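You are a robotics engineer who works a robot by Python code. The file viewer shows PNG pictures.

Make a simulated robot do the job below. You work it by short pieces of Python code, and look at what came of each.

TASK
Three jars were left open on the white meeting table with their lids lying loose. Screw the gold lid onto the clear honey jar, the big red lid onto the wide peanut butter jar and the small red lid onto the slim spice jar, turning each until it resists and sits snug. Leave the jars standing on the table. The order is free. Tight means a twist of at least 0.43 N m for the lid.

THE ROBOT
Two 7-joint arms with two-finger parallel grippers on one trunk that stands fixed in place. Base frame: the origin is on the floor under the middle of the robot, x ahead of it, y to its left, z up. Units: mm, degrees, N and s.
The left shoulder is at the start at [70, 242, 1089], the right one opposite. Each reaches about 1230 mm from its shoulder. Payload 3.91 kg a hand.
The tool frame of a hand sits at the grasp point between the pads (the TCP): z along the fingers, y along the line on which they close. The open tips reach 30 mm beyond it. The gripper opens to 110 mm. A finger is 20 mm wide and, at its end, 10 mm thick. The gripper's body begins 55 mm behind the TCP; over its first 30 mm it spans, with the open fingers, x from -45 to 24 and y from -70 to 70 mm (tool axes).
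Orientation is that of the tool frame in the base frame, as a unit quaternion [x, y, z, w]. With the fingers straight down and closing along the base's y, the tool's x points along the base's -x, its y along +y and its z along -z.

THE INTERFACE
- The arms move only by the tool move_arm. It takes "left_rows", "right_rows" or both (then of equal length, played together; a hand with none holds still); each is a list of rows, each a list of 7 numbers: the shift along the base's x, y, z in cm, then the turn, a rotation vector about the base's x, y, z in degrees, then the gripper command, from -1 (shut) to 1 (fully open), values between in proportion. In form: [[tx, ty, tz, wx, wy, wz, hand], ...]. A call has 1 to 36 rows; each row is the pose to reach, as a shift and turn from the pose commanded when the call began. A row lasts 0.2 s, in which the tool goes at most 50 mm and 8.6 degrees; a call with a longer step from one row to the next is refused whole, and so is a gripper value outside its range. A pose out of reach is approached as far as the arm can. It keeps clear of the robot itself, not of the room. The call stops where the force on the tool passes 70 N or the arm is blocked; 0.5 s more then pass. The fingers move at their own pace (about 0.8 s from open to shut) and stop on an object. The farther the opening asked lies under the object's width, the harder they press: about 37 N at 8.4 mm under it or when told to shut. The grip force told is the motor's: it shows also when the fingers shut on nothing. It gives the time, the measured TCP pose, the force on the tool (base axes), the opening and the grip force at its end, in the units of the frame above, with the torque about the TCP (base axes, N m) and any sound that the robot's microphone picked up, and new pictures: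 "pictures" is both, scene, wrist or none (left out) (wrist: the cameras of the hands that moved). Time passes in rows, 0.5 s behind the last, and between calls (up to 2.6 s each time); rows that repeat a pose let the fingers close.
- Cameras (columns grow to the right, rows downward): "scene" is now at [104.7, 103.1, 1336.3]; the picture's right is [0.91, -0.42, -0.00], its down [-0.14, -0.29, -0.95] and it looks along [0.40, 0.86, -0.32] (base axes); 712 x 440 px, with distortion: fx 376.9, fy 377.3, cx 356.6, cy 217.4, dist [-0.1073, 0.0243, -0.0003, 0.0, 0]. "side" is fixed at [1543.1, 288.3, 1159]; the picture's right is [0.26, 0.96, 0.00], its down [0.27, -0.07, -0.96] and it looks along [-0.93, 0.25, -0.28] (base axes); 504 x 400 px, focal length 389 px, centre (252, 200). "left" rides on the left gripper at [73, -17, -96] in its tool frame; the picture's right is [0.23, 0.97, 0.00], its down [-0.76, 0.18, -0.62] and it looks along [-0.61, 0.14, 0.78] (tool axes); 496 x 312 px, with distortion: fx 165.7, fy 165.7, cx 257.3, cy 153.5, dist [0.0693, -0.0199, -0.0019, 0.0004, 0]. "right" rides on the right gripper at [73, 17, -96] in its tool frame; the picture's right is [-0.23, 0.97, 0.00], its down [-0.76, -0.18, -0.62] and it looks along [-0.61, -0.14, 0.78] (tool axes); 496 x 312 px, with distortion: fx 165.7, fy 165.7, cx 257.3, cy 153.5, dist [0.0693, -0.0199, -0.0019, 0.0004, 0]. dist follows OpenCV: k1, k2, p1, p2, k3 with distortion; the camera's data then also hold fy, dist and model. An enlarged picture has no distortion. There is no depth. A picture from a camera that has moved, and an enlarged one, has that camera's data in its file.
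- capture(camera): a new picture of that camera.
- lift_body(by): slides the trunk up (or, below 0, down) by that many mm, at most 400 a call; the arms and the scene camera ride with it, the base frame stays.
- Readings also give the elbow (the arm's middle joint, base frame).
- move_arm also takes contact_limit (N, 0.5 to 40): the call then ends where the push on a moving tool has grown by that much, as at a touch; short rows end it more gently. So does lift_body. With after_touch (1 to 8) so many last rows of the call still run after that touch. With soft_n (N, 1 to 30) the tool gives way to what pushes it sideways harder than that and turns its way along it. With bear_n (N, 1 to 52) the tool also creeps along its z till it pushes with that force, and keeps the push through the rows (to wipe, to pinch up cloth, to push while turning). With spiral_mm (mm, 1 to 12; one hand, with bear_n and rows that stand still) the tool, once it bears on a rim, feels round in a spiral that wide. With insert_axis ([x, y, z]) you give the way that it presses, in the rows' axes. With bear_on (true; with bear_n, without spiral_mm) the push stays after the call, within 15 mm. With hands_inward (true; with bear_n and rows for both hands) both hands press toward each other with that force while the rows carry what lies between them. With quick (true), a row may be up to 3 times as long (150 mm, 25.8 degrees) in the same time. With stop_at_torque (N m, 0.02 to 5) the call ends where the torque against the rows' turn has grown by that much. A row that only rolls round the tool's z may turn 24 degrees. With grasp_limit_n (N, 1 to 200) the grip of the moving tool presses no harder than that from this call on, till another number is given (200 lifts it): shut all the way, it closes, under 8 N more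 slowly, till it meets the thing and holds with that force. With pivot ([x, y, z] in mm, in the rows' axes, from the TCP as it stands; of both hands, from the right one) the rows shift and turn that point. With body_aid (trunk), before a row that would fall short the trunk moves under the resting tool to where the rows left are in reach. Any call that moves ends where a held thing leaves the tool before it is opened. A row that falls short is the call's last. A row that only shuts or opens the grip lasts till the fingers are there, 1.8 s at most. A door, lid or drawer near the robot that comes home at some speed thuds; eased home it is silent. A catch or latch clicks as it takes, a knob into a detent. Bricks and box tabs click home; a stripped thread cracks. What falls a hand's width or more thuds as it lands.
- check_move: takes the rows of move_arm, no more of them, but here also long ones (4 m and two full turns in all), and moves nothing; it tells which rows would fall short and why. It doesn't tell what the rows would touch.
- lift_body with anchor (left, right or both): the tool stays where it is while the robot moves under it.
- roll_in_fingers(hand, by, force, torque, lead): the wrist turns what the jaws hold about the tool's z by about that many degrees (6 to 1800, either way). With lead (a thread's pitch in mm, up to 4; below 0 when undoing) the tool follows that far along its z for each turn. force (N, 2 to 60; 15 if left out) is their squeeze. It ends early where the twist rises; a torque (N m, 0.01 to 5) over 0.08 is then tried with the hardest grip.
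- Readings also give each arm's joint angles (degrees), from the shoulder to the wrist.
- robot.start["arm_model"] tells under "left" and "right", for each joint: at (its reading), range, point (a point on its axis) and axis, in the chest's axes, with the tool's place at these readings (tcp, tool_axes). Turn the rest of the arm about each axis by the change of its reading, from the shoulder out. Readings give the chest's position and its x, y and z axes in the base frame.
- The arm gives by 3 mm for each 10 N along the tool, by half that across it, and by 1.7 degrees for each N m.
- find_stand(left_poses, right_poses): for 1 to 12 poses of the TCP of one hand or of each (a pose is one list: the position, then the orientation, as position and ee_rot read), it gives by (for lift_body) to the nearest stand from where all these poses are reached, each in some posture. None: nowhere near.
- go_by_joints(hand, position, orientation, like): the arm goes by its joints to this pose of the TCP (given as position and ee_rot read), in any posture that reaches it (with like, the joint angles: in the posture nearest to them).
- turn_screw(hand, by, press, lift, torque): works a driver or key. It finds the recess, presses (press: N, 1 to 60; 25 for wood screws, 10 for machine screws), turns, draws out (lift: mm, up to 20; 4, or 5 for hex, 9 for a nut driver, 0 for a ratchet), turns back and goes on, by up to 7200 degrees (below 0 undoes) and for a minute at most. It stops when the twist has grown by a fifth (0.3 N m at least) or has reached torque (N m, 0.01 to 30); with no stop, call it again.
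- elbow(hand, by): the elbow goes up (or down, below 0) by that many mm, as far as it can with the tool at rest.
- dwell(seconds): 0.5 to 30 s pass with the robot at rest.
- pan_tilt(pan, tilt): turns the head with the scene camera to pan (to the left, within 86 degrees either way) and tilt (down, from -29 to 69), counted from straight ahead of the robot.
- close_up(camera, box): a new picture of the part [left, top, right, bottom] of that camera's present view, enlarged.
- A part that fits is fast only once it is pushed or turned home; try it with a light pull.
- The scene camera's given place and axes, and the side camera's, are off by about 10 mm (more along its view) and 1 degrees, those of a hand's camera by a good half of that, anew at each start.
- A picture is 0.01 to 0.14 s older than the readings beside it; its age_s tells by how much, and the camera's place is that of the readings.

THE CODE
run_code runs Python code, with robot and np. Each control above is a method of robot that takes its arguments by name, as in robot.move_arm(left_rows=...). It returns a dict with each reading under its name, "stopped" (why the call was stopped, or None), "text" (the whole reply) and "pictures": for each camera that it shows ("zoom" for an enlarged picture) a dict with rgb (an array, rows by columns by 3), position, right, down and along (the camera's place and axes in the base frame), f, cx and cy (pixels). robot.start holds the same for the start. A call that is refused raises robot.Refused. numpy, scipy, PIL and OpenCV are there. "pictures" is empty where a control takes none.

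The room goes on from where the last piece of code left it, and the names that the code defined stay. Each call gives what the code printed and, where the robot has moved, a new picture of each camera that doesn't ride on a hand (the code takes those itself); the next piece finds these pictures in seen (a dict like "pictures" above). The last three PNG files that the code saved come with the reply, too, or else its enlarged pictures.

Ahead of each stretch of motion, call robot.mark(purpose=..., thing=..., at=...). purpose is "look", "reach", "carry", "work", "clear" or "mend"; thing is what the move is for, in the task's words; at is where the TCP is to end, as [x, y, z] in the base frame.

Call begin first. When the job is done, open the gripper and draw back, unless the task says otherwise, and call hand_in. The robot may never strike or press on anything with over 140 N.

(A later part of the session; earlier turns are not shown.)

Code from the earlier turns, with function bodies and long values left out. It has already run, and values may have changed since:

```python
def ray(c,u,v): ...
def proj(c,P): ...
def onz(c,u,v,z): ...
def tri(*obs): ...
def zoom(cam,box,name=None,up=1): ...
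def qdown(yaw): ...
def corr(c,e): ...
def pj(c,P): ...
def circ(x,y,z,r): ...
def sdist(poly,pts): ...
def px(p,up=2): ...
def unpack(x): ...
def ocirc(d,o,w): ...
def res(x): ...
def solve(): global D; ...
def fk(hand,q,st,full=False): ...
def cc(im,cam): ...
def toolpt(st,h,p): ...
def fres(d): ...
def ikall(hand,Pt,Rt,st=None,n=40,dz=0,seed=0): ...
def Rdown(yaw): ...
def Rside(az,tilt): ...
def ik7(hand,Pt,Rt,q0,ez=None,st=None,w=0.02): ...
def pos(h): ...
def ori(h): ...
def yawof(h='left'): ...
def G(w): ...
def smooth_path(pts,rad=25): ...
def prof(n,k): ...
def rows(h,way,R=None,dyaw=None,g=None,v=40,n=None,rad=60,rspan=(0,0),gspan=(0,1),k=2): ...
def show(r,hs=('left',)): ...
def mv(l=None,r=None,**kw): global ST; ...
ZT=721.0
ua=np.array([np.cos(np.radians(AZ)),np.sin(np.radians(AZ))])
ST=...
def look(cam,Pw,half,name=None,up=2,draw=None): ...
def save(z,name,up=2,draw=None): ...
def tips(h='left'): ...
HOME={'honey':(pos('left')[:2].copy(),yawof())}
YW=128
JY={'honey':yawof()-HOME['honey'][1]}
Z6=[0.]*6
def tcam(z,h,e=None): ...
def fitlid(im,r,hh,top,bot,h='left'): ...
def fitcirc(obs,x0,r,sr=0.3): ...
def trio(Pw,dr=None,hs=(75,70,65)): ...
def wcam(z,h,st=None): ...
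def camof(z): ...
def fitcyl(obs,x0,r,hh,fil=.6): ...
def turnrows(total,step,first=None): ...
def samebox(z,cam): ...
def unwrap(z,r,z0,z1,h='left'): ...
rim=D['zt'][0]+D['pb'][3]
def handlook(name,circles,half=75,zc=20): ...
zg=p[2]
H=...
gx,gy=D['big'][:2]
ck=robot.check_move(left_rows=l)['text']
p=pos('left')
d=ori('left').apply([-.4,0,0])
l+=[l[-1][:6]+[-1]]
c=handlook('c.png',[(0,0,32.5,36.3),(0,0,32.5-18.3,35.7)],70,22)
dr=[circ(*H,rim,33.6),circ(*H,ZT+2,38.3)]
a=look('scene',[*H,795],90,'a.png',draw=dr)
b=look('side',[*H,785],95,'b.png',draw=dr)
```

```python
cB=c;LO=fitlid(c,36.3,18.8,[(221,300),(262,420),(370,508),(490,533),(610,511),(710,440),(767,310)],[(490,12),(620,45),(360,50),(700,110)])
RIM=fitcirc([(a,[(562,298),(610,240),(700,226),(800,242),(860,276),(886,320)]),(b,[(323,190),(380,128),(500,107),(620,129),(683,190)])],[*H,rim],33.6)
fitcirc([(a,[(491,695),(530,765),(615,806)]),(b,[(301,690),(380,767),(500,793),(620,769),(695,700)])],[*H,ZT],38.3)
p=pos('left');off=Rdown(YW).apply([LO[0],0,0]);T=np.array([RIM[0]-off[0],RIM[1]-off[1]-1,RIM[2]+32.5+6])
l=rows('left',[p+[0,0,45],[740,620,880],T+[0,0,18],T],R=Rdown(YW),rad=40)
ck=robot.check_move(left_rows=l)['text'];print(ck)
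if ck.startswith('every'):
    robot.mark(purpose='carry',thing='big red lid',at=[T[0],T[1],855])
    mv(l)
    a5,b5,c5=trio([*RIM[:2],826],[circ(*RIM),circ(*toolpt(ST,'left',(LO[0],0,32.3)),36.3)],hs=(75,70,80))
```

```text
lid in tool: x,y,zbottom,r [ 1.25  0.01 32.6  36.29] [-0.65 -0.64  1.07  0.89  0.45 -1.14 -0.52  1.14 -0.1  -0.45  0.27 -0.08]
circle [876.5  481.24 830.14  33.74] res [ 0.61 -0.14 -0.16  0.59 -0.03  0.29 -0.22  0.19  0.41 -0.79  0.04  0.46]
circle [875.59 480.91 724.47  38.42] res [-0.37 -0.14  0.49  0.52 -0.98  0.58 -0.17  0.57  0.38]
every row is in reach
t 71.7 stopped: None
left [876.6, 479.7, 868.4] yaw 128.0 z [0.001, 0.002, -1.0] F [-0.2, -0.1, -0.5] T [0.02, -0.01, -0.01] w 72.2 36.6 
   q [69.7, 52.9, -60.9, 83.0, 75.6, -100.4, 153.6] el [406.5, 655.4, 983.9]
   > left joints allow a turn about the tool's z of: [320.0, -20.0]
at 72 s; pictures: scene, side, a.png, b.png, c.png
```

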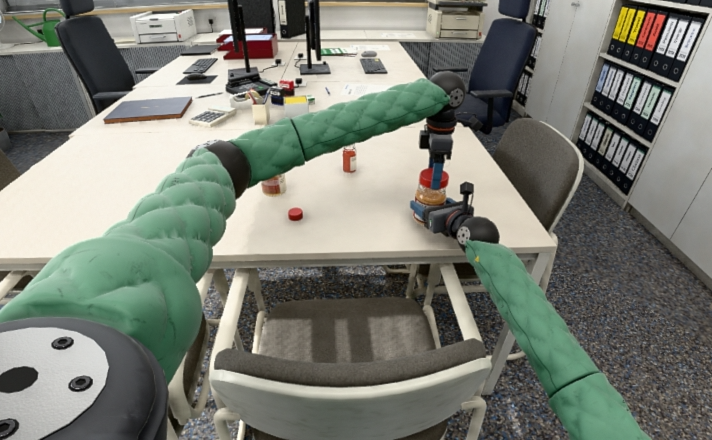

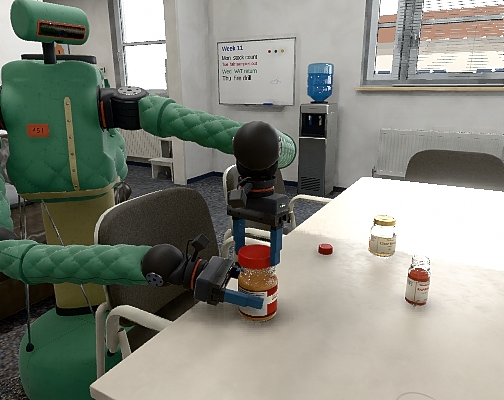

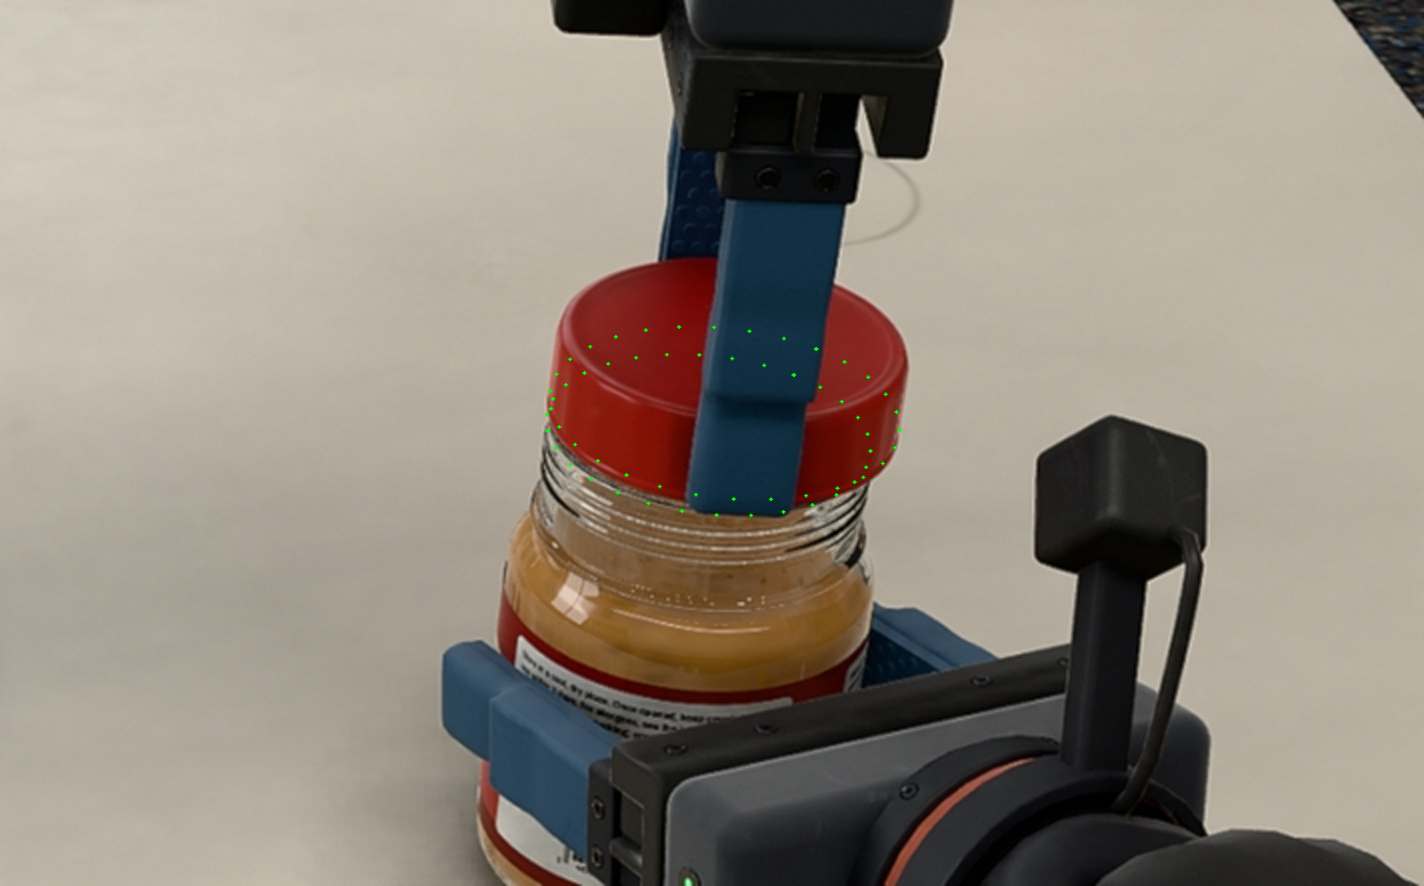

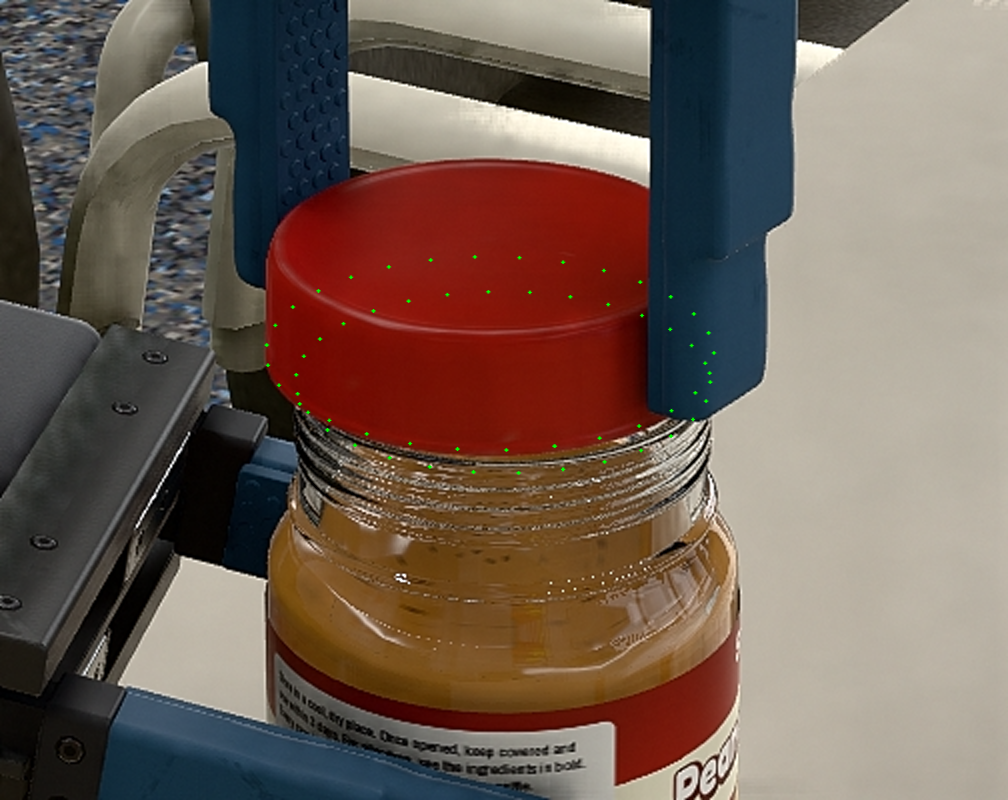

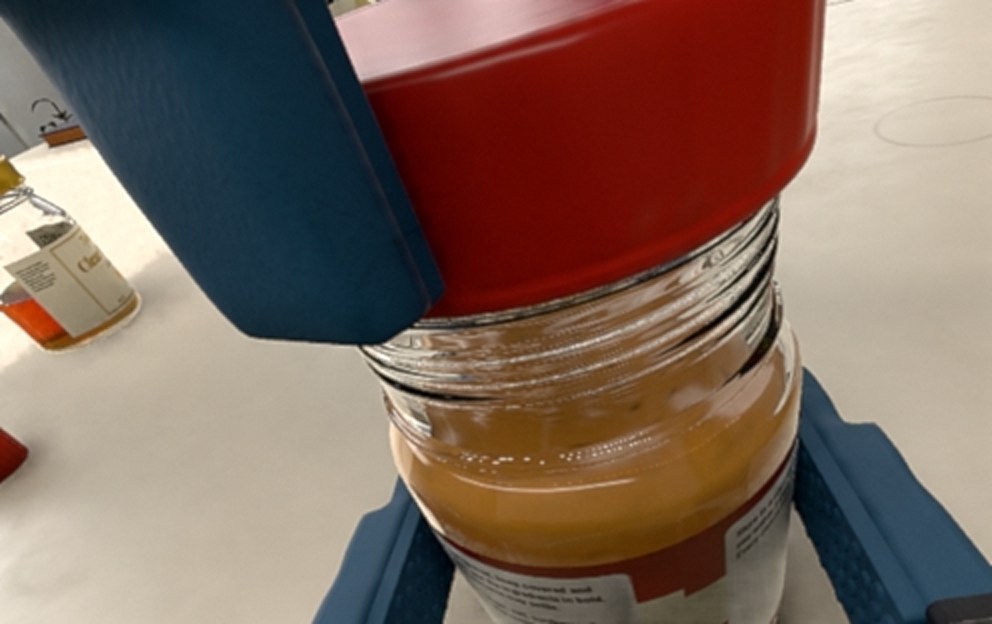

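```python
Lp=fitcyl([(a5,'b',[(546,405),(899,438),(590,459),(660,491),(850,487)]),(a5,'t',[(700,257),(600,280),(880,311)]),(b5,'b',[(267,362),(330,425),(490,455),(620,434)]),(b5,'t',[(490,159),(370,173),(620,178)])],[877,479,836],36.3,18.8,1.0)
d=RIM[:2]-Lp[:2];print(d);assert np.linalg.norm(d)<4.5
robot.mark(purpose='carry',thing='big red lid',at=[*(pos('left')[:2]+d),856])
mv([[*(d/10),-z,0,0,0,-1] for z in (.2,.6,1.0,1.3,1.6,1.9,2.2)],contact_limit=6);show(ST,['right'])
a6,b6,c6=trio([*RIM[:2],826],[circ(*RIM),circ(*toolpt(ST,'left',(LO[0],0,32.6)),36.3)],hs=(75,70,80))
```

```text
cyl [876.81 478.69 835.64  36.4 ] rms 1.07
[-0.31  2.55]
t 73.9 stopped: stopped in row 7 (left hand): the force on the tool changed by as much as was asked; the commanded pose now lies on the row's line, as far along as the tool got
left [876.9, 482.3, 849.8] yaw 128.0 z [0.0, 0.0, -1.0] F [-0.5, -0.7, 0.4] T [-0.03, 0.04, 0.01] w 72.2 36.6 
   q [68.5, 52.9, -60.8, 82.5, 75.1, -99.4, 153.2] el [404.1, 653.9, 976.4]
   > left joints allow a turn about the tool's z of: [320.0, -20.0]
   > stopped in row 7 (left hand): the force on the tool changed by as much as was asked; the commanded pose now lies on the row's line, as far along as the tool got
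t 73.9 stopped: stopped in row 7 (left hand): the force on the tool changed by as much as was asked; the commanded pose now lies on the row's line, as far along as the tool got
right [872.1, 470.6, 771.0] yaw -116.8 z [0.442, 0.879, -0.18] F [-2.3, 0.9, 2.3] T [0.07, 0.01, 0.06] w 75.6 36.4 
   q [51.0, -11.2, -59.1, 61.0, -123.2, 18.9, -19.6] el [487.1, -108.3, 774.1]
   > left joints allow a turn about the tool's z of: [320.0, -20.0]
   > stopped in row 7 (left hand): the force on the tool changed by as much as was asked; the commanded pose now lies on the row's line, as far along as the tool got
at 74 s; pictures: scene, side, a.png, b.png, c.png
```

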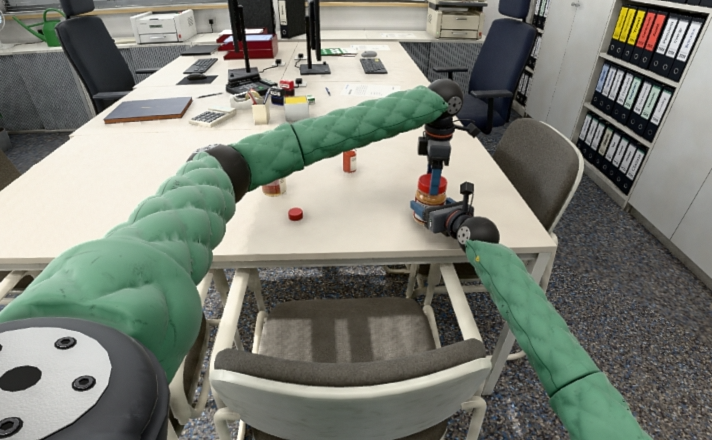

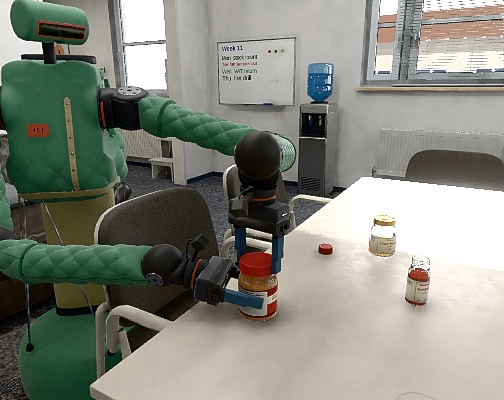

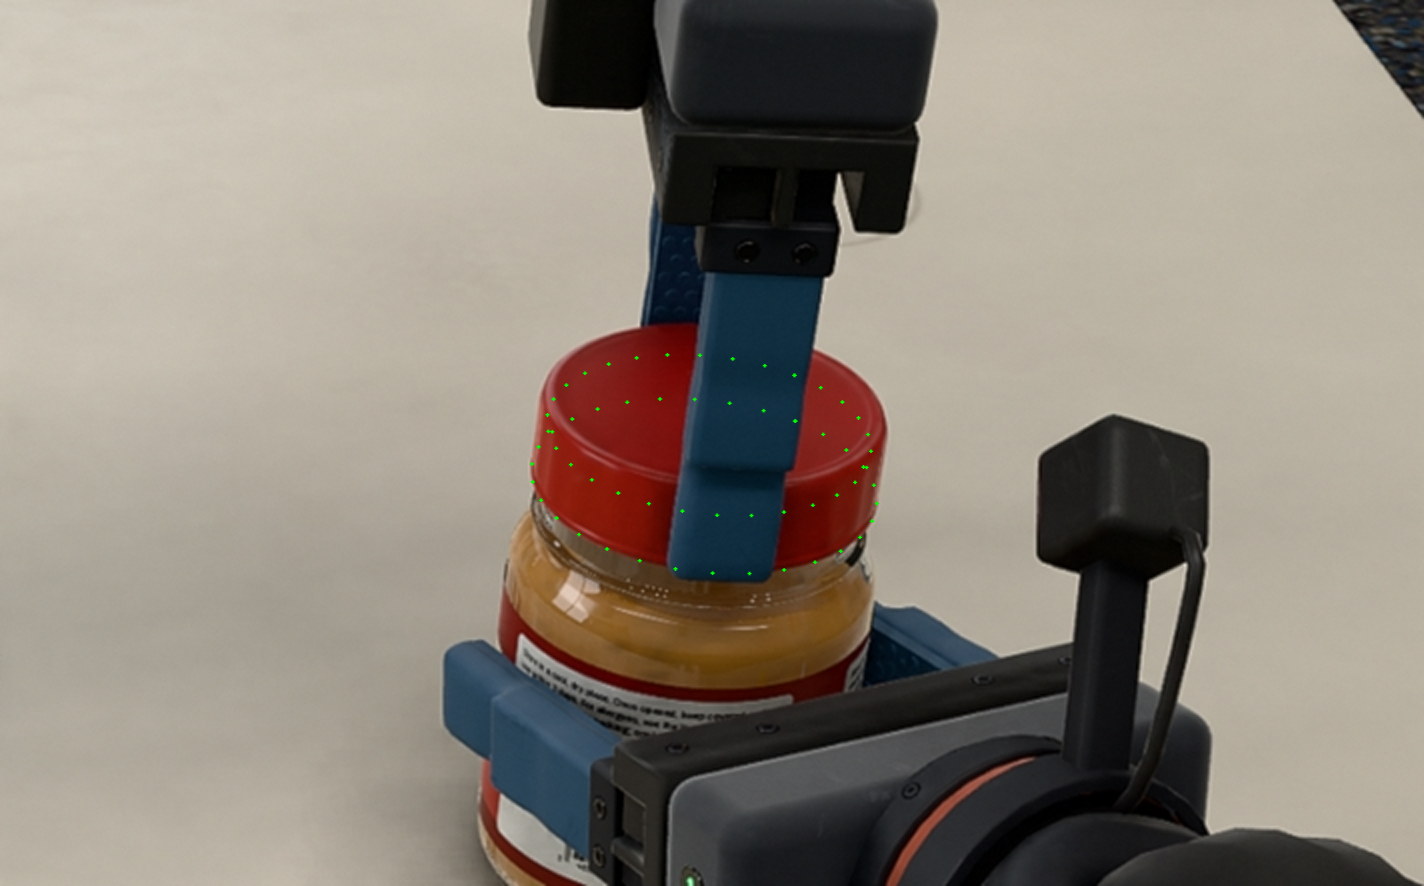

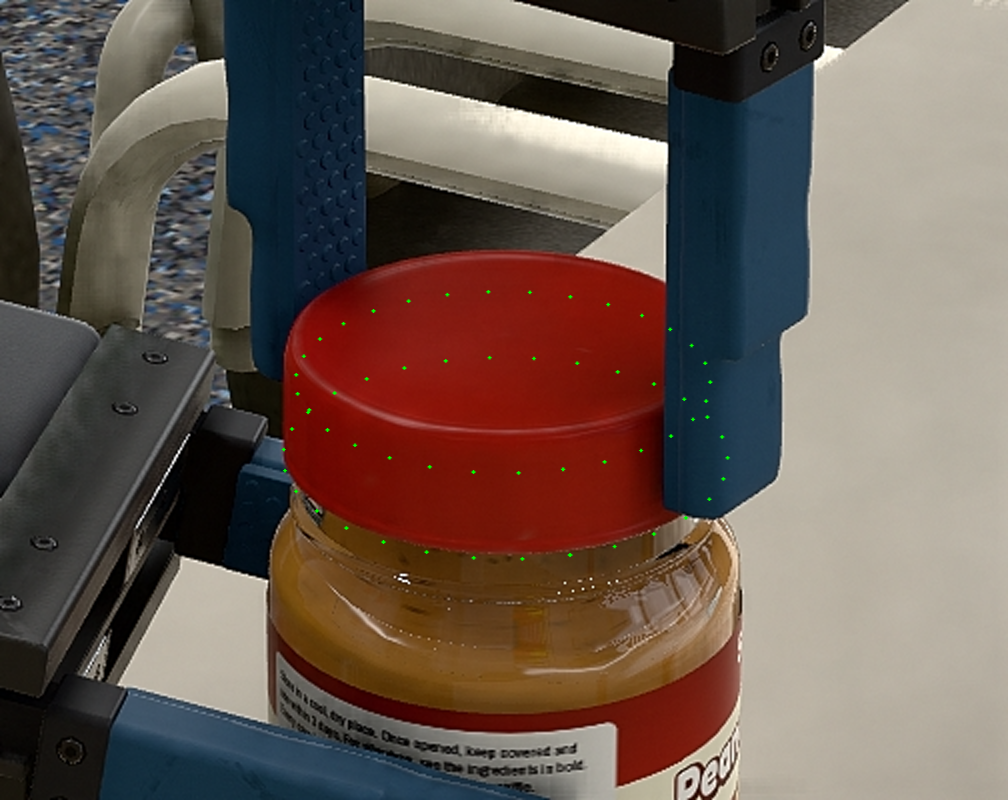

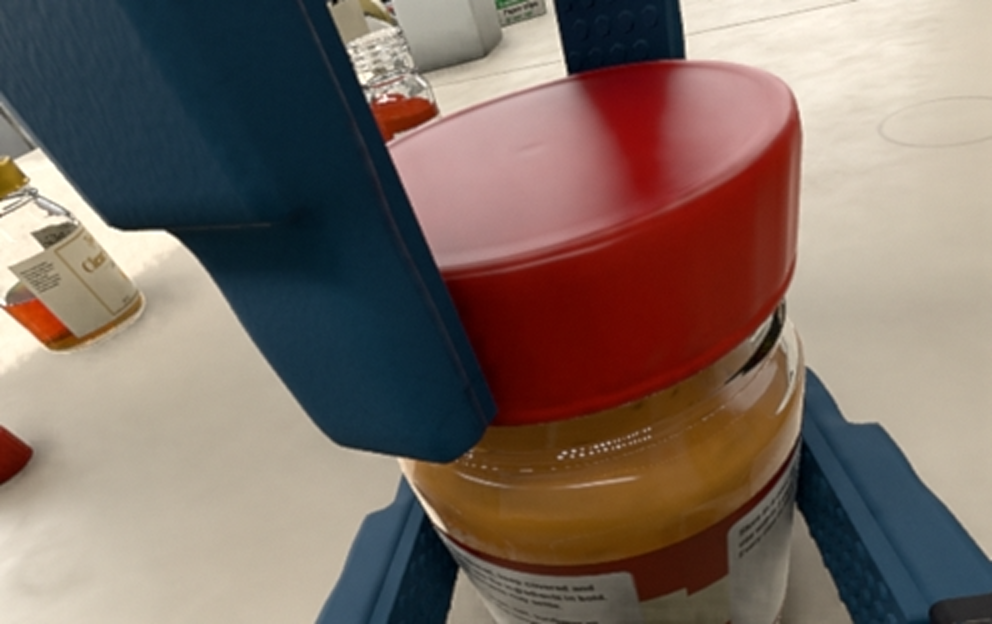

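```python
l=turnrows(305,10,6);ck=robot.check_move(left_rows=l)['text'];print(ck)
def piv(): return [float(x) for x in ori('left').apply([LO[0],0,0])]
if ck.startswith('every'):
    robot.mark(purpose='work',thing='big red lid',at=list(pos('left')-[0,0,4]))
    mv(l,bear_n=6,stop_at_torque=0.3,pivot=piv());show(ST,['right'])
    a7,b7,c7=trio([*RIM[:2],826],None,hs=(75,70,80))
```

```text
every row is in reach
t 79.8 stopped: stopped in row 28 (left hand): the torque grew by the amount asked; the commanded pose is now the measured one
left [877.7, 481.2, 847.0] yaw -126.5 z [-0.008, -0.002, -1.0] F [0.9, 0.1, 0.8] T [0.11, -0.02, -0.46] w 72.2 37.3 
   q [72.1, 53.7, -66.6, 82.4, 77.9, -97.1, -100.8] el [405.6, 657.7, 997.9]
   > left joints allow a turn about the tool's z of: [70.0, -280.0]
   > stopped in row 28 (left hand): the torque grew by the amount asked; the commanded pose is now the measured one
t 79.8 stopped: stopped in row 28 (left hand): the torque grew by the amount asked; the commanded pose is now the measured one
right [872.7, 472.5, 771.6] yaw -115.8 z [0.438, 0.881, -0.179] F [-0.2, 1.7, -1.2] T [0.21, -0.08, 0.45] w 75.2 36.8 
   q [51.2, -11.1, -59.4, 60.9, -122.5, 18.7, -20.2] el [491.7, -108.2, 774.3]
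   > left joints allow a turn about the tool's z of: [70.0, -280.0]
   > stopped in row 28 (left hand): the torque grew by the amount asked; the commanded pose is now the measured one
at 80 s; pictures: scene, side, a.png, b.png, c.png
```

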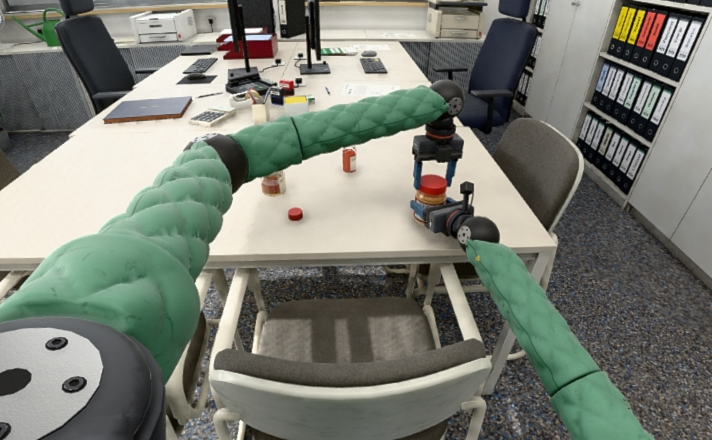

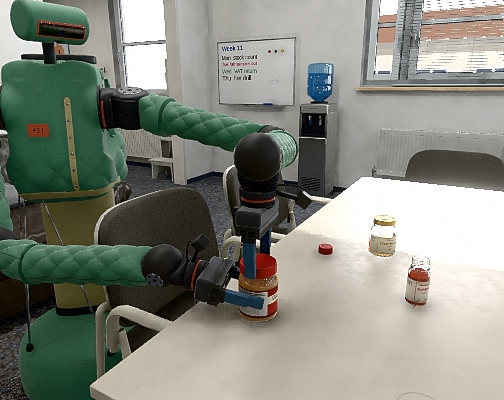

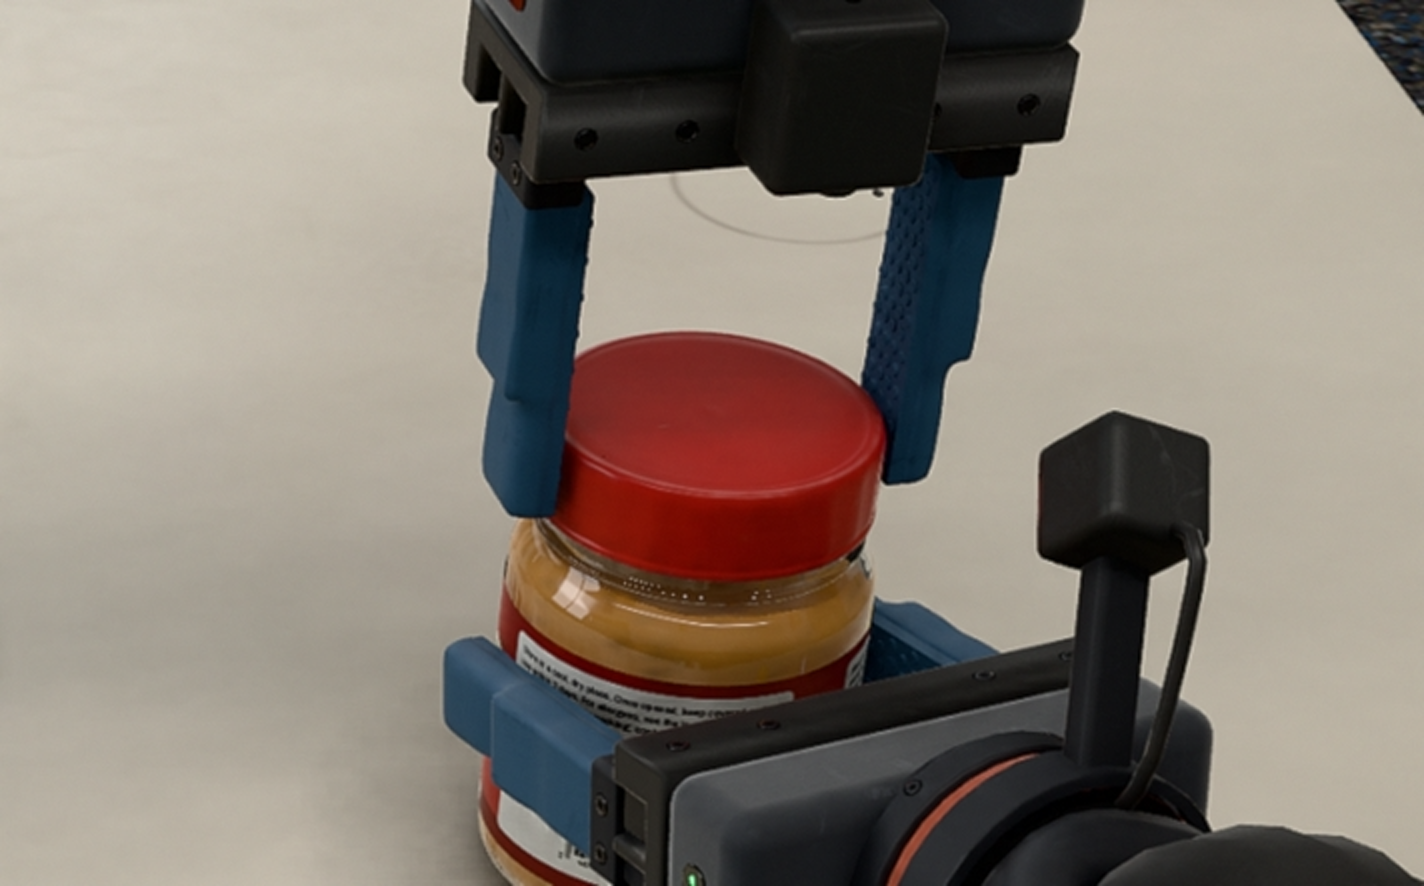

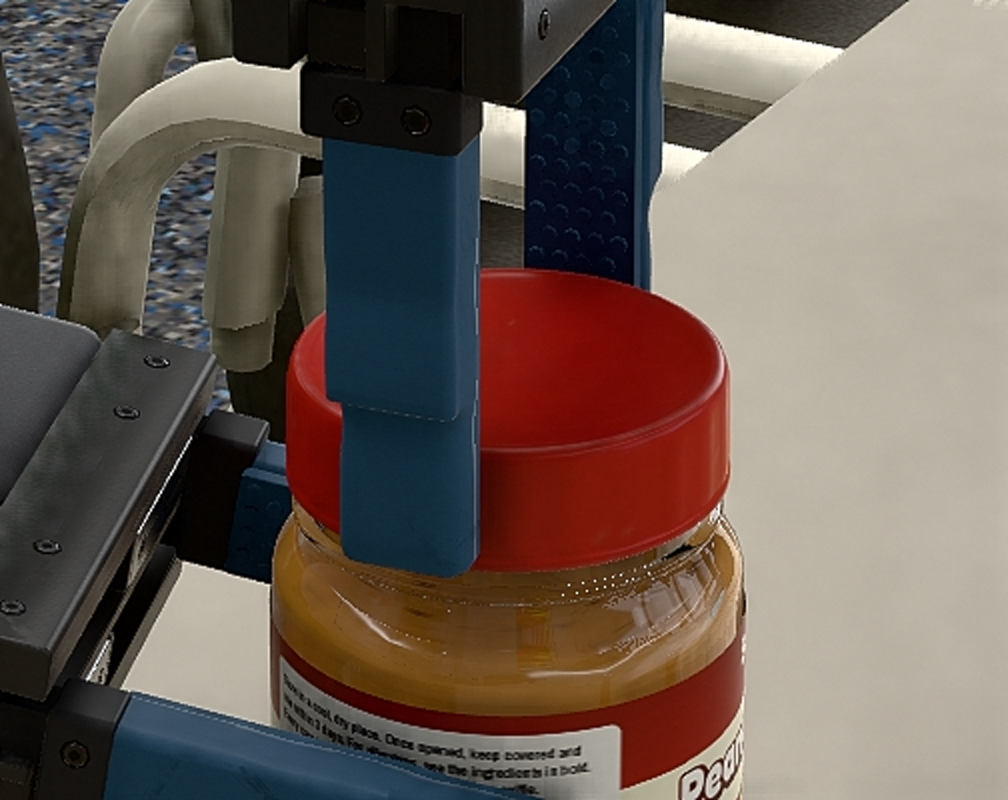

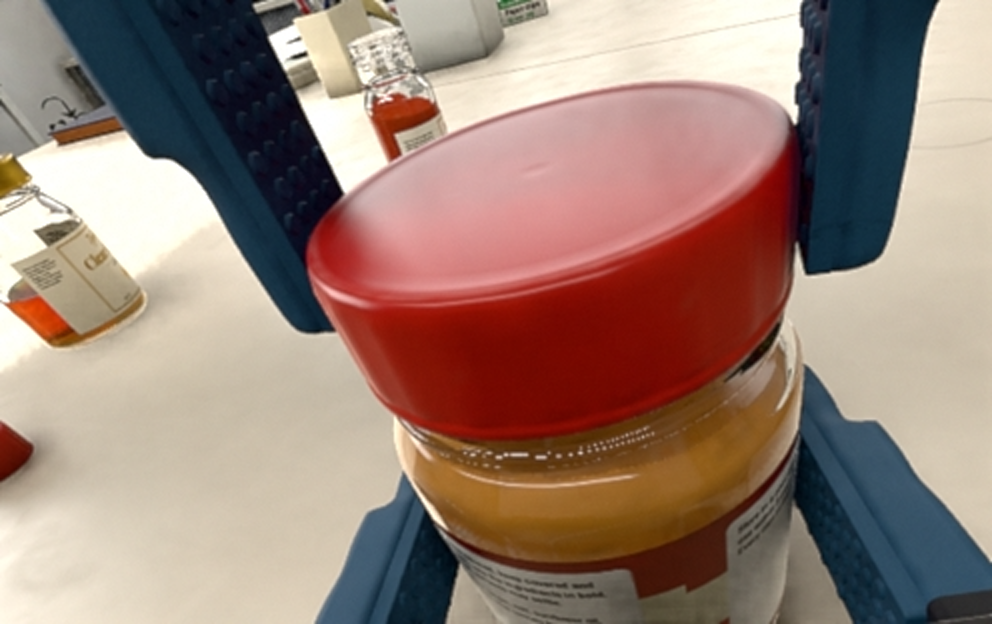

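```python
robot.mark(purpose='work',thing='big red lid',at=list(pos('left')))
mv(turnrows(18,3.6),pivot=piv());show(ST,['right'])
dr=[ocirc(D,'spice','top'),ocirc(D,'small','top'),circ(686,890,820,29)]
a=look('scene',[*RIM[:2],800],90,'a.png');b=look('side',[720,880,780],220,'b.png',draw=dr);c=look('right',[*RIM[:2],826],80,'c.png')
```

```text
t 81.2 stopped: None
left [878.1, 481.1, 847.0] yaw -141.9 z [0.001, -0.002, -1.0] F [5.6, -2.0, -0.7] T [0.08, -0.01, 0.8] w 72.2 36.7 
   q [72.2, 53.8, -66.9, 82.4, 78.0, -96.6, -116.3] el [405.1, 661.8, 995.3]
   > left joints allow a turn about the tool's z of: [50.0, -300.0]
t 81.2 stopped: None
right [872.9, 471.7, 770.3] yaw -115.6 z [0.474, 0.862, -0.179] F [-6.6, 2.3, 0.3] T [-0.08, -0.21, -0.65] w 75.2 36.1 
   q [49.5, -12.1, -56.9, 61.5, -130.1, 19.8, -16.0] el [479.9, -102.0, 766.0]
   > left joints allow a turn about the tool's z of: [50.0, -300.0]
at 81 s; pictures: scene, side, a.png, b.png, c.png
```

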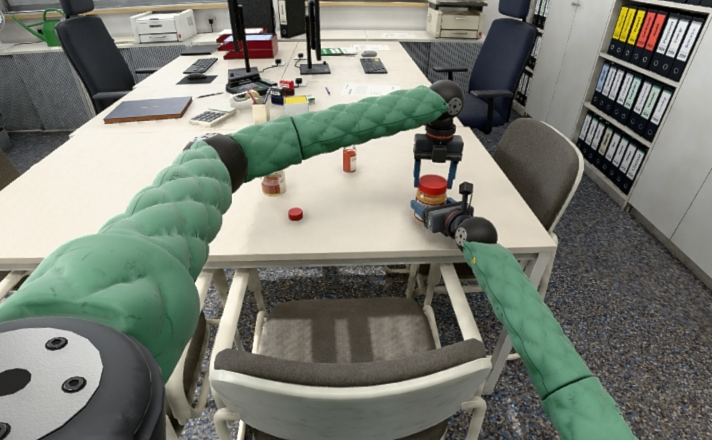

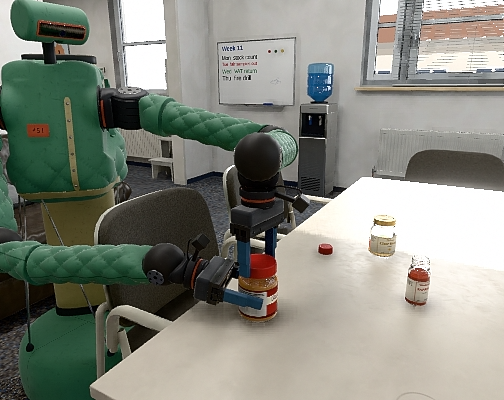

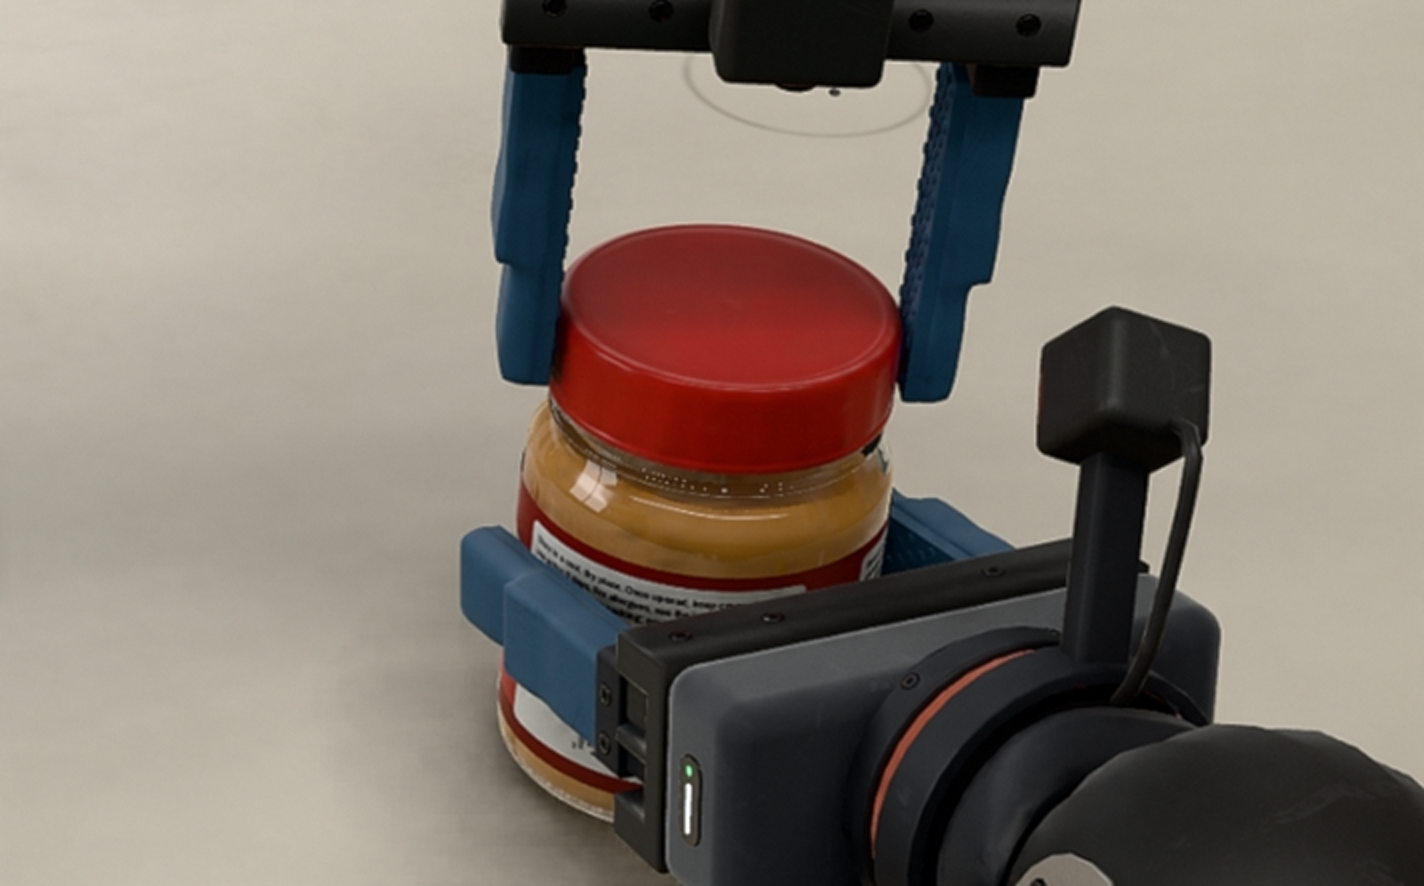

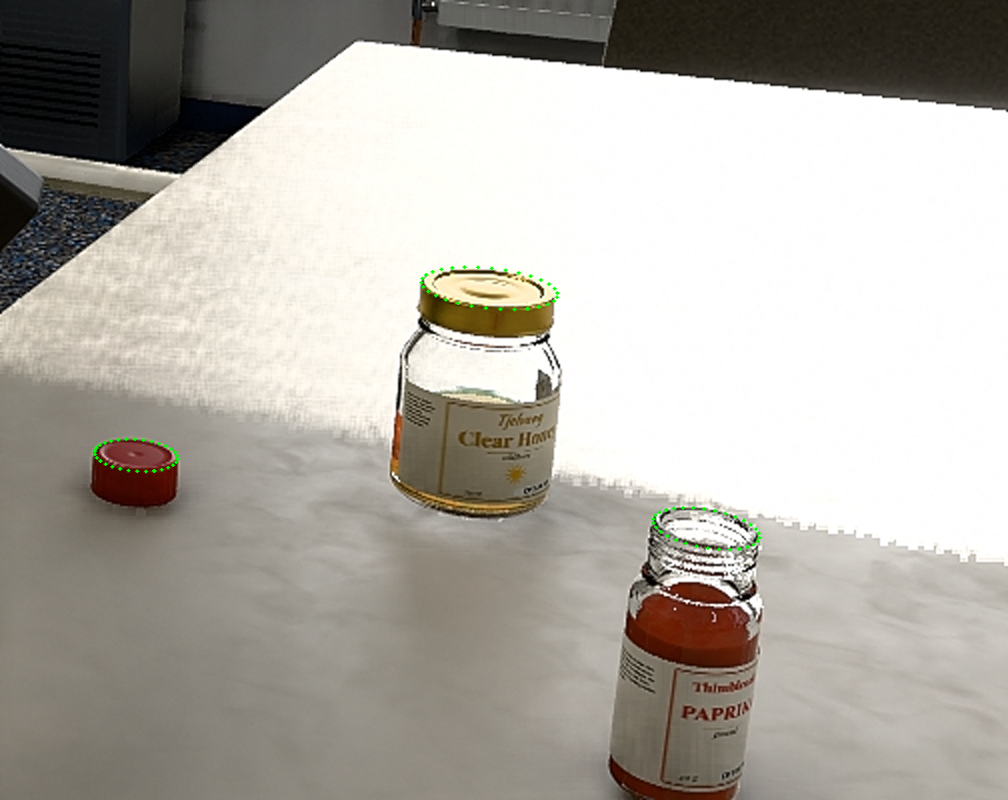

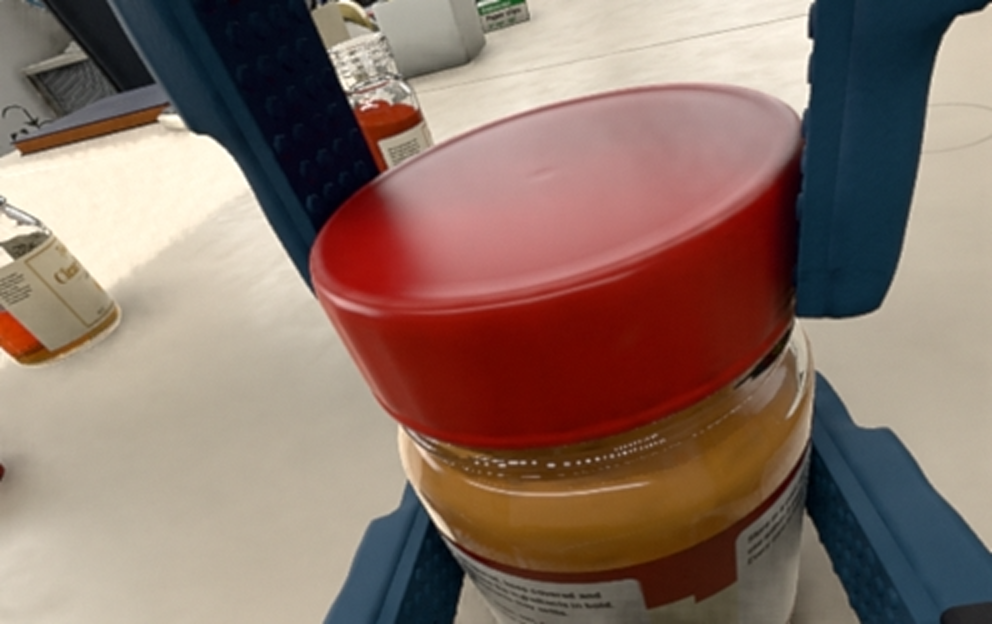

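```python
robot.mark(purpose='clear',thing='wide peanut butter jar',at=list(pos('right')))
mv(r=[Z6+[1]]);show(ST)
p=pos('left');hp=HOME['pb'][0];y0=yawof();ua=ori('right').apply([0,0,1])[:2];ua/=np.linalg.norm(ua)
l=rows('left',[p+[*(12*ua),22],[*(p[:2]+85*ua),p[2]+28],[835,760,p[2]+32],[800,945,p[2]+32],[*hp,p[2]+30],[*hp,p[2]+6]],R=Rdown(y0+178),dyaw=178,n=27,rspan=(1,1),rad=50)
l+=[l[-1][:2]+[0.15]+l[-1][3:],l[-1][:2]+[-0.15]+l[-1][3:]]
ck=robot.check_move(left_rows=l)['text'];print(ck)
if ck.startswith('every') and ST['right_width']>100:
    robot.mark(purpose='carry',thing='wide peanut butter jar',at=[*hp,p[2]])
    mv(l)
    dr=[ocirc(D,'spice','top'),ocirc(D,'small','top'),circ(*hp,ZT+2,38.3)]
    a=look('scene',[740,900,780],250,'a.png',draw=dr);b=look('side',[*hp,780],110,'b.png',draw=dr)
```

```text
t 82.5 stopped: None
right [874.1, 468.8, 772.2] yaw -116.5 z [0.476, 0.862, -0.176] F [0.8, -0.6, -0.1] T [0.01, -0.02, 0.02] w 110.0 0.0 
   q [49.3, -12.2, -56.4, 61.6, -130.5, 20.0, -16.0] el [479.2, -99.8, 765.3]
   > right joints allow a turn about the tool's z of: [30.0, -220.0]
t 82.5 stopped: None
left [877.4, 481.5, 847.1] yaw -143.6 z [-0.002, -0.001, -1.0] F [1.7, -2.2, -0.1] T [-0.11, -0.1, -0.03] w 72.2 37.1 
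   q [72.2, 53.9, -66.9, 82.5, 78.1, -96.6, -117.8] el [401.0, 658.6, 991.6]
   > right joints allow a turn about the tool's z of: [30.0, -220.0]
every row is in reach
t 88.6 stopped: None
left [682.2, 1055.4, 847.8] yaw 34.1 z [-0.001, -0.004, -1.0] F [-0.7, 0.4, -3.7] T [-0.01, -0.01, 0.02] w 72.2 36.7 
   q [69.2, 69.7, -55.3, 38.3, 74.0, -93.1, 0.0] el [278.4, 735.8, 1027.6]
   > left joints allow a turn about the tool's z of: [170.0, -170.0]
at 89 s; pictures: scene, side, a.png, b.png
```

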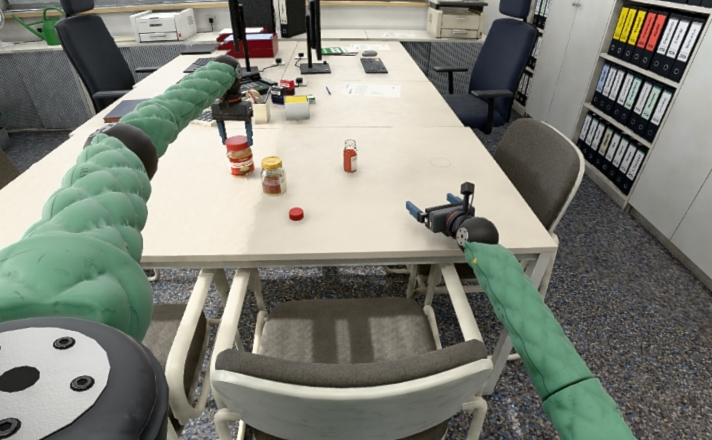

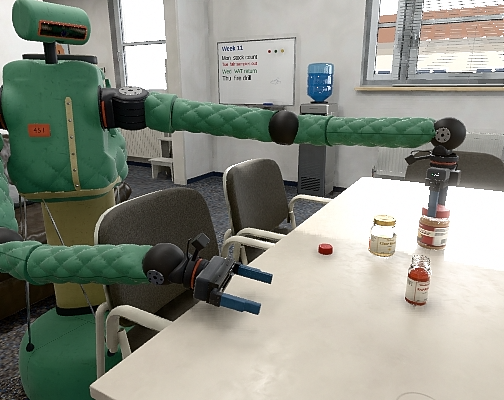

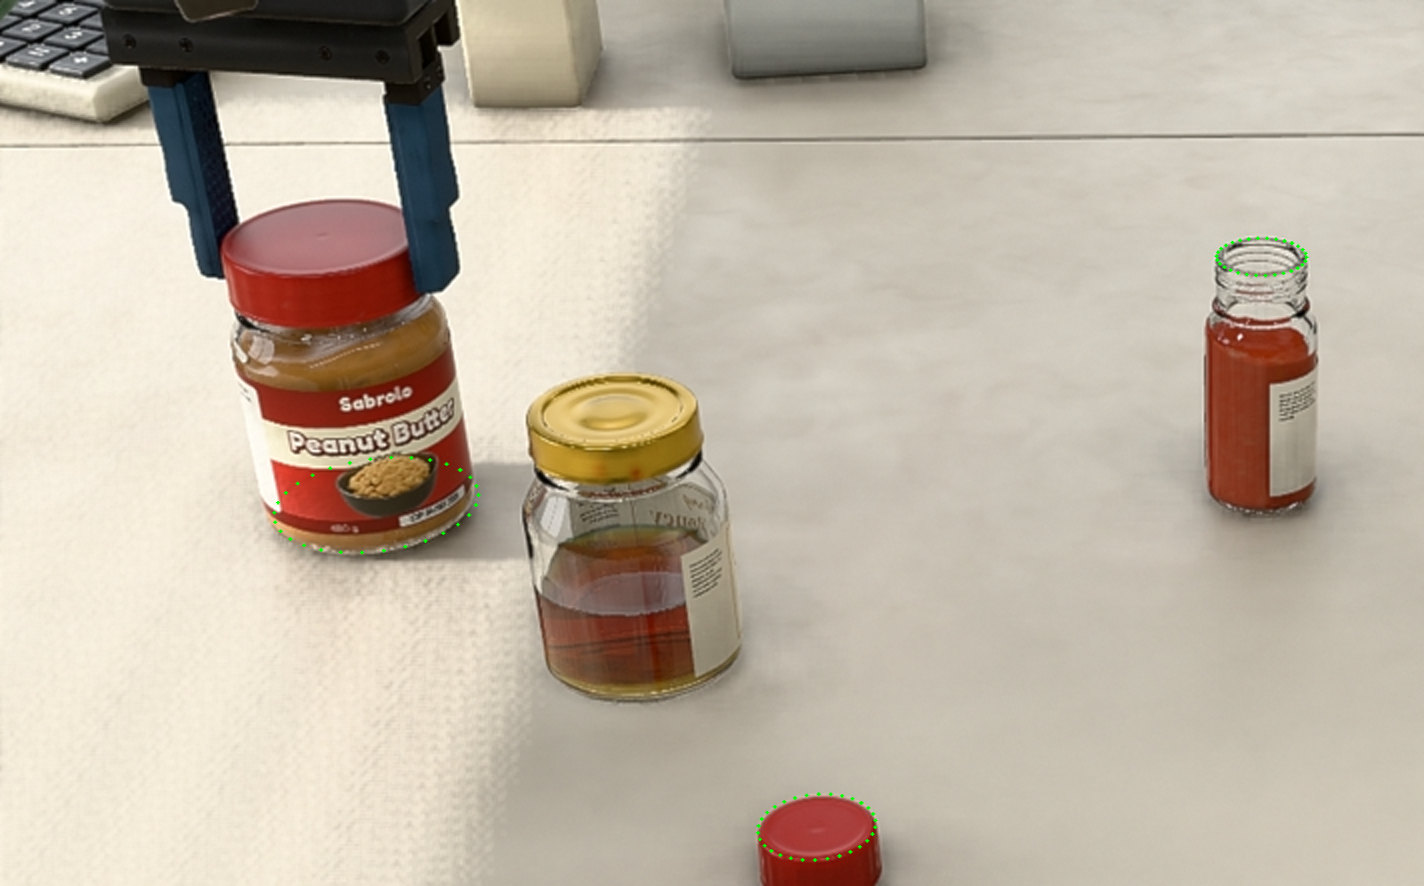

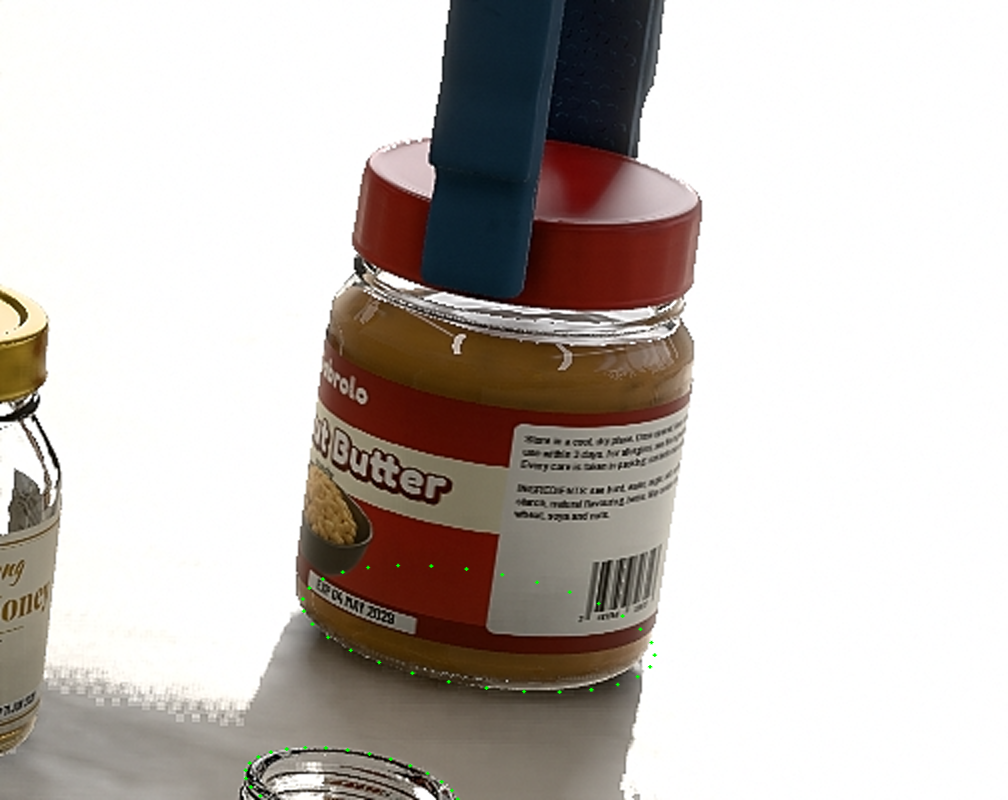

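```python
robot.mark(purpose='clear',thing='wide peanut butter jar',at=list(pos('left')))
mv([[0,0,-.1,0,0,0,-1],[0,0,-.1,0,0,0,G(96)]])
p=pos('left');jx,jy=D['spice'][:2];rim=D['zt'][0]+D['spice'][3]
l=rows('left',[[p[0],p[1],898],[jx,jy,890],[jx,jy,rim+42]],R=Rdown(-47),rad=30,rspan=(1,1),g=G(66),gspan=(.35,.8))
print(np.array(l)[:,:3]*10+p)
ck=robot.check_move(left_rows=l)['text'];print(ck)
if ck.startswith('every'):
    robot.mark(purpose='reach',thing='slim spice jar',at=[jx,jy,rim+15])
    mv(l)
    dr=[ocirc(D,'spice','top'),tips()];zb=pos('left')[2]-rim
    a=look('scene',[jx,jy,815],130,'a.png',draw=dr);b=look('side',[jx,jy,815],90,'b.png',draw=dr);c=handlook('c.png',[(0,0,zb,16.8)],60,zb)
```

```text
t 89.3 stopped: None
left [684.2, 1053.6, 844.9] yaw 34.6 z [0.0, 0.0, -1.0] F [-0.6, 0.4, 0.1] T [0.0, 0.01, -0.04] w 96.1 0.1 
   q [68.7, 69.7, -55.2, 38.7, 74.0, -92.6, 0.8] el [280.3, 740.2, 1031.2]
   > left joints allow a turn about the tool's z of: [170.0, -170.0]
[[ 684.2  1053.6   854.6 ]
 [ 684.95 1052.87  878.07]
 [ 705.04 1033.17  897.28]
 [ 731.74 1007.    896.44]
 [ 758.45  980.84  895.57]
 [ 785.15  954.67  894.7 ]
 [ 811.85  928.5   893.82]
 [ 838.55  902.33  892.95]
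 [ 865.25  876.16  892.07]
 [ 891.95  849.99  891.2 ]
 [ 918.53  823.94  888.66]
 [ 928.58  814.09  872.46]
 [ 928.58  814.09  862.77]]
every row is in reach
t 93.2 stopped: None
left [929.6, 814.8, 865.5] yaw -46.9 z [-0.007, -0.01, -1.0] F [0.0, 0.2, -0.2] T [0.0, -0.02, 0.0] w 65.1 0.1 
   q [80.7, 47.6, -62.9, 31.6, 69.6, -94.7, -65.4] el [457.8, 622.0, 1038.1]
   > left joints allow a turn about the tool's z of: [100.0, -240.0]
at 93 s; pictures: scene, side, a.png, b.png, c.png
```

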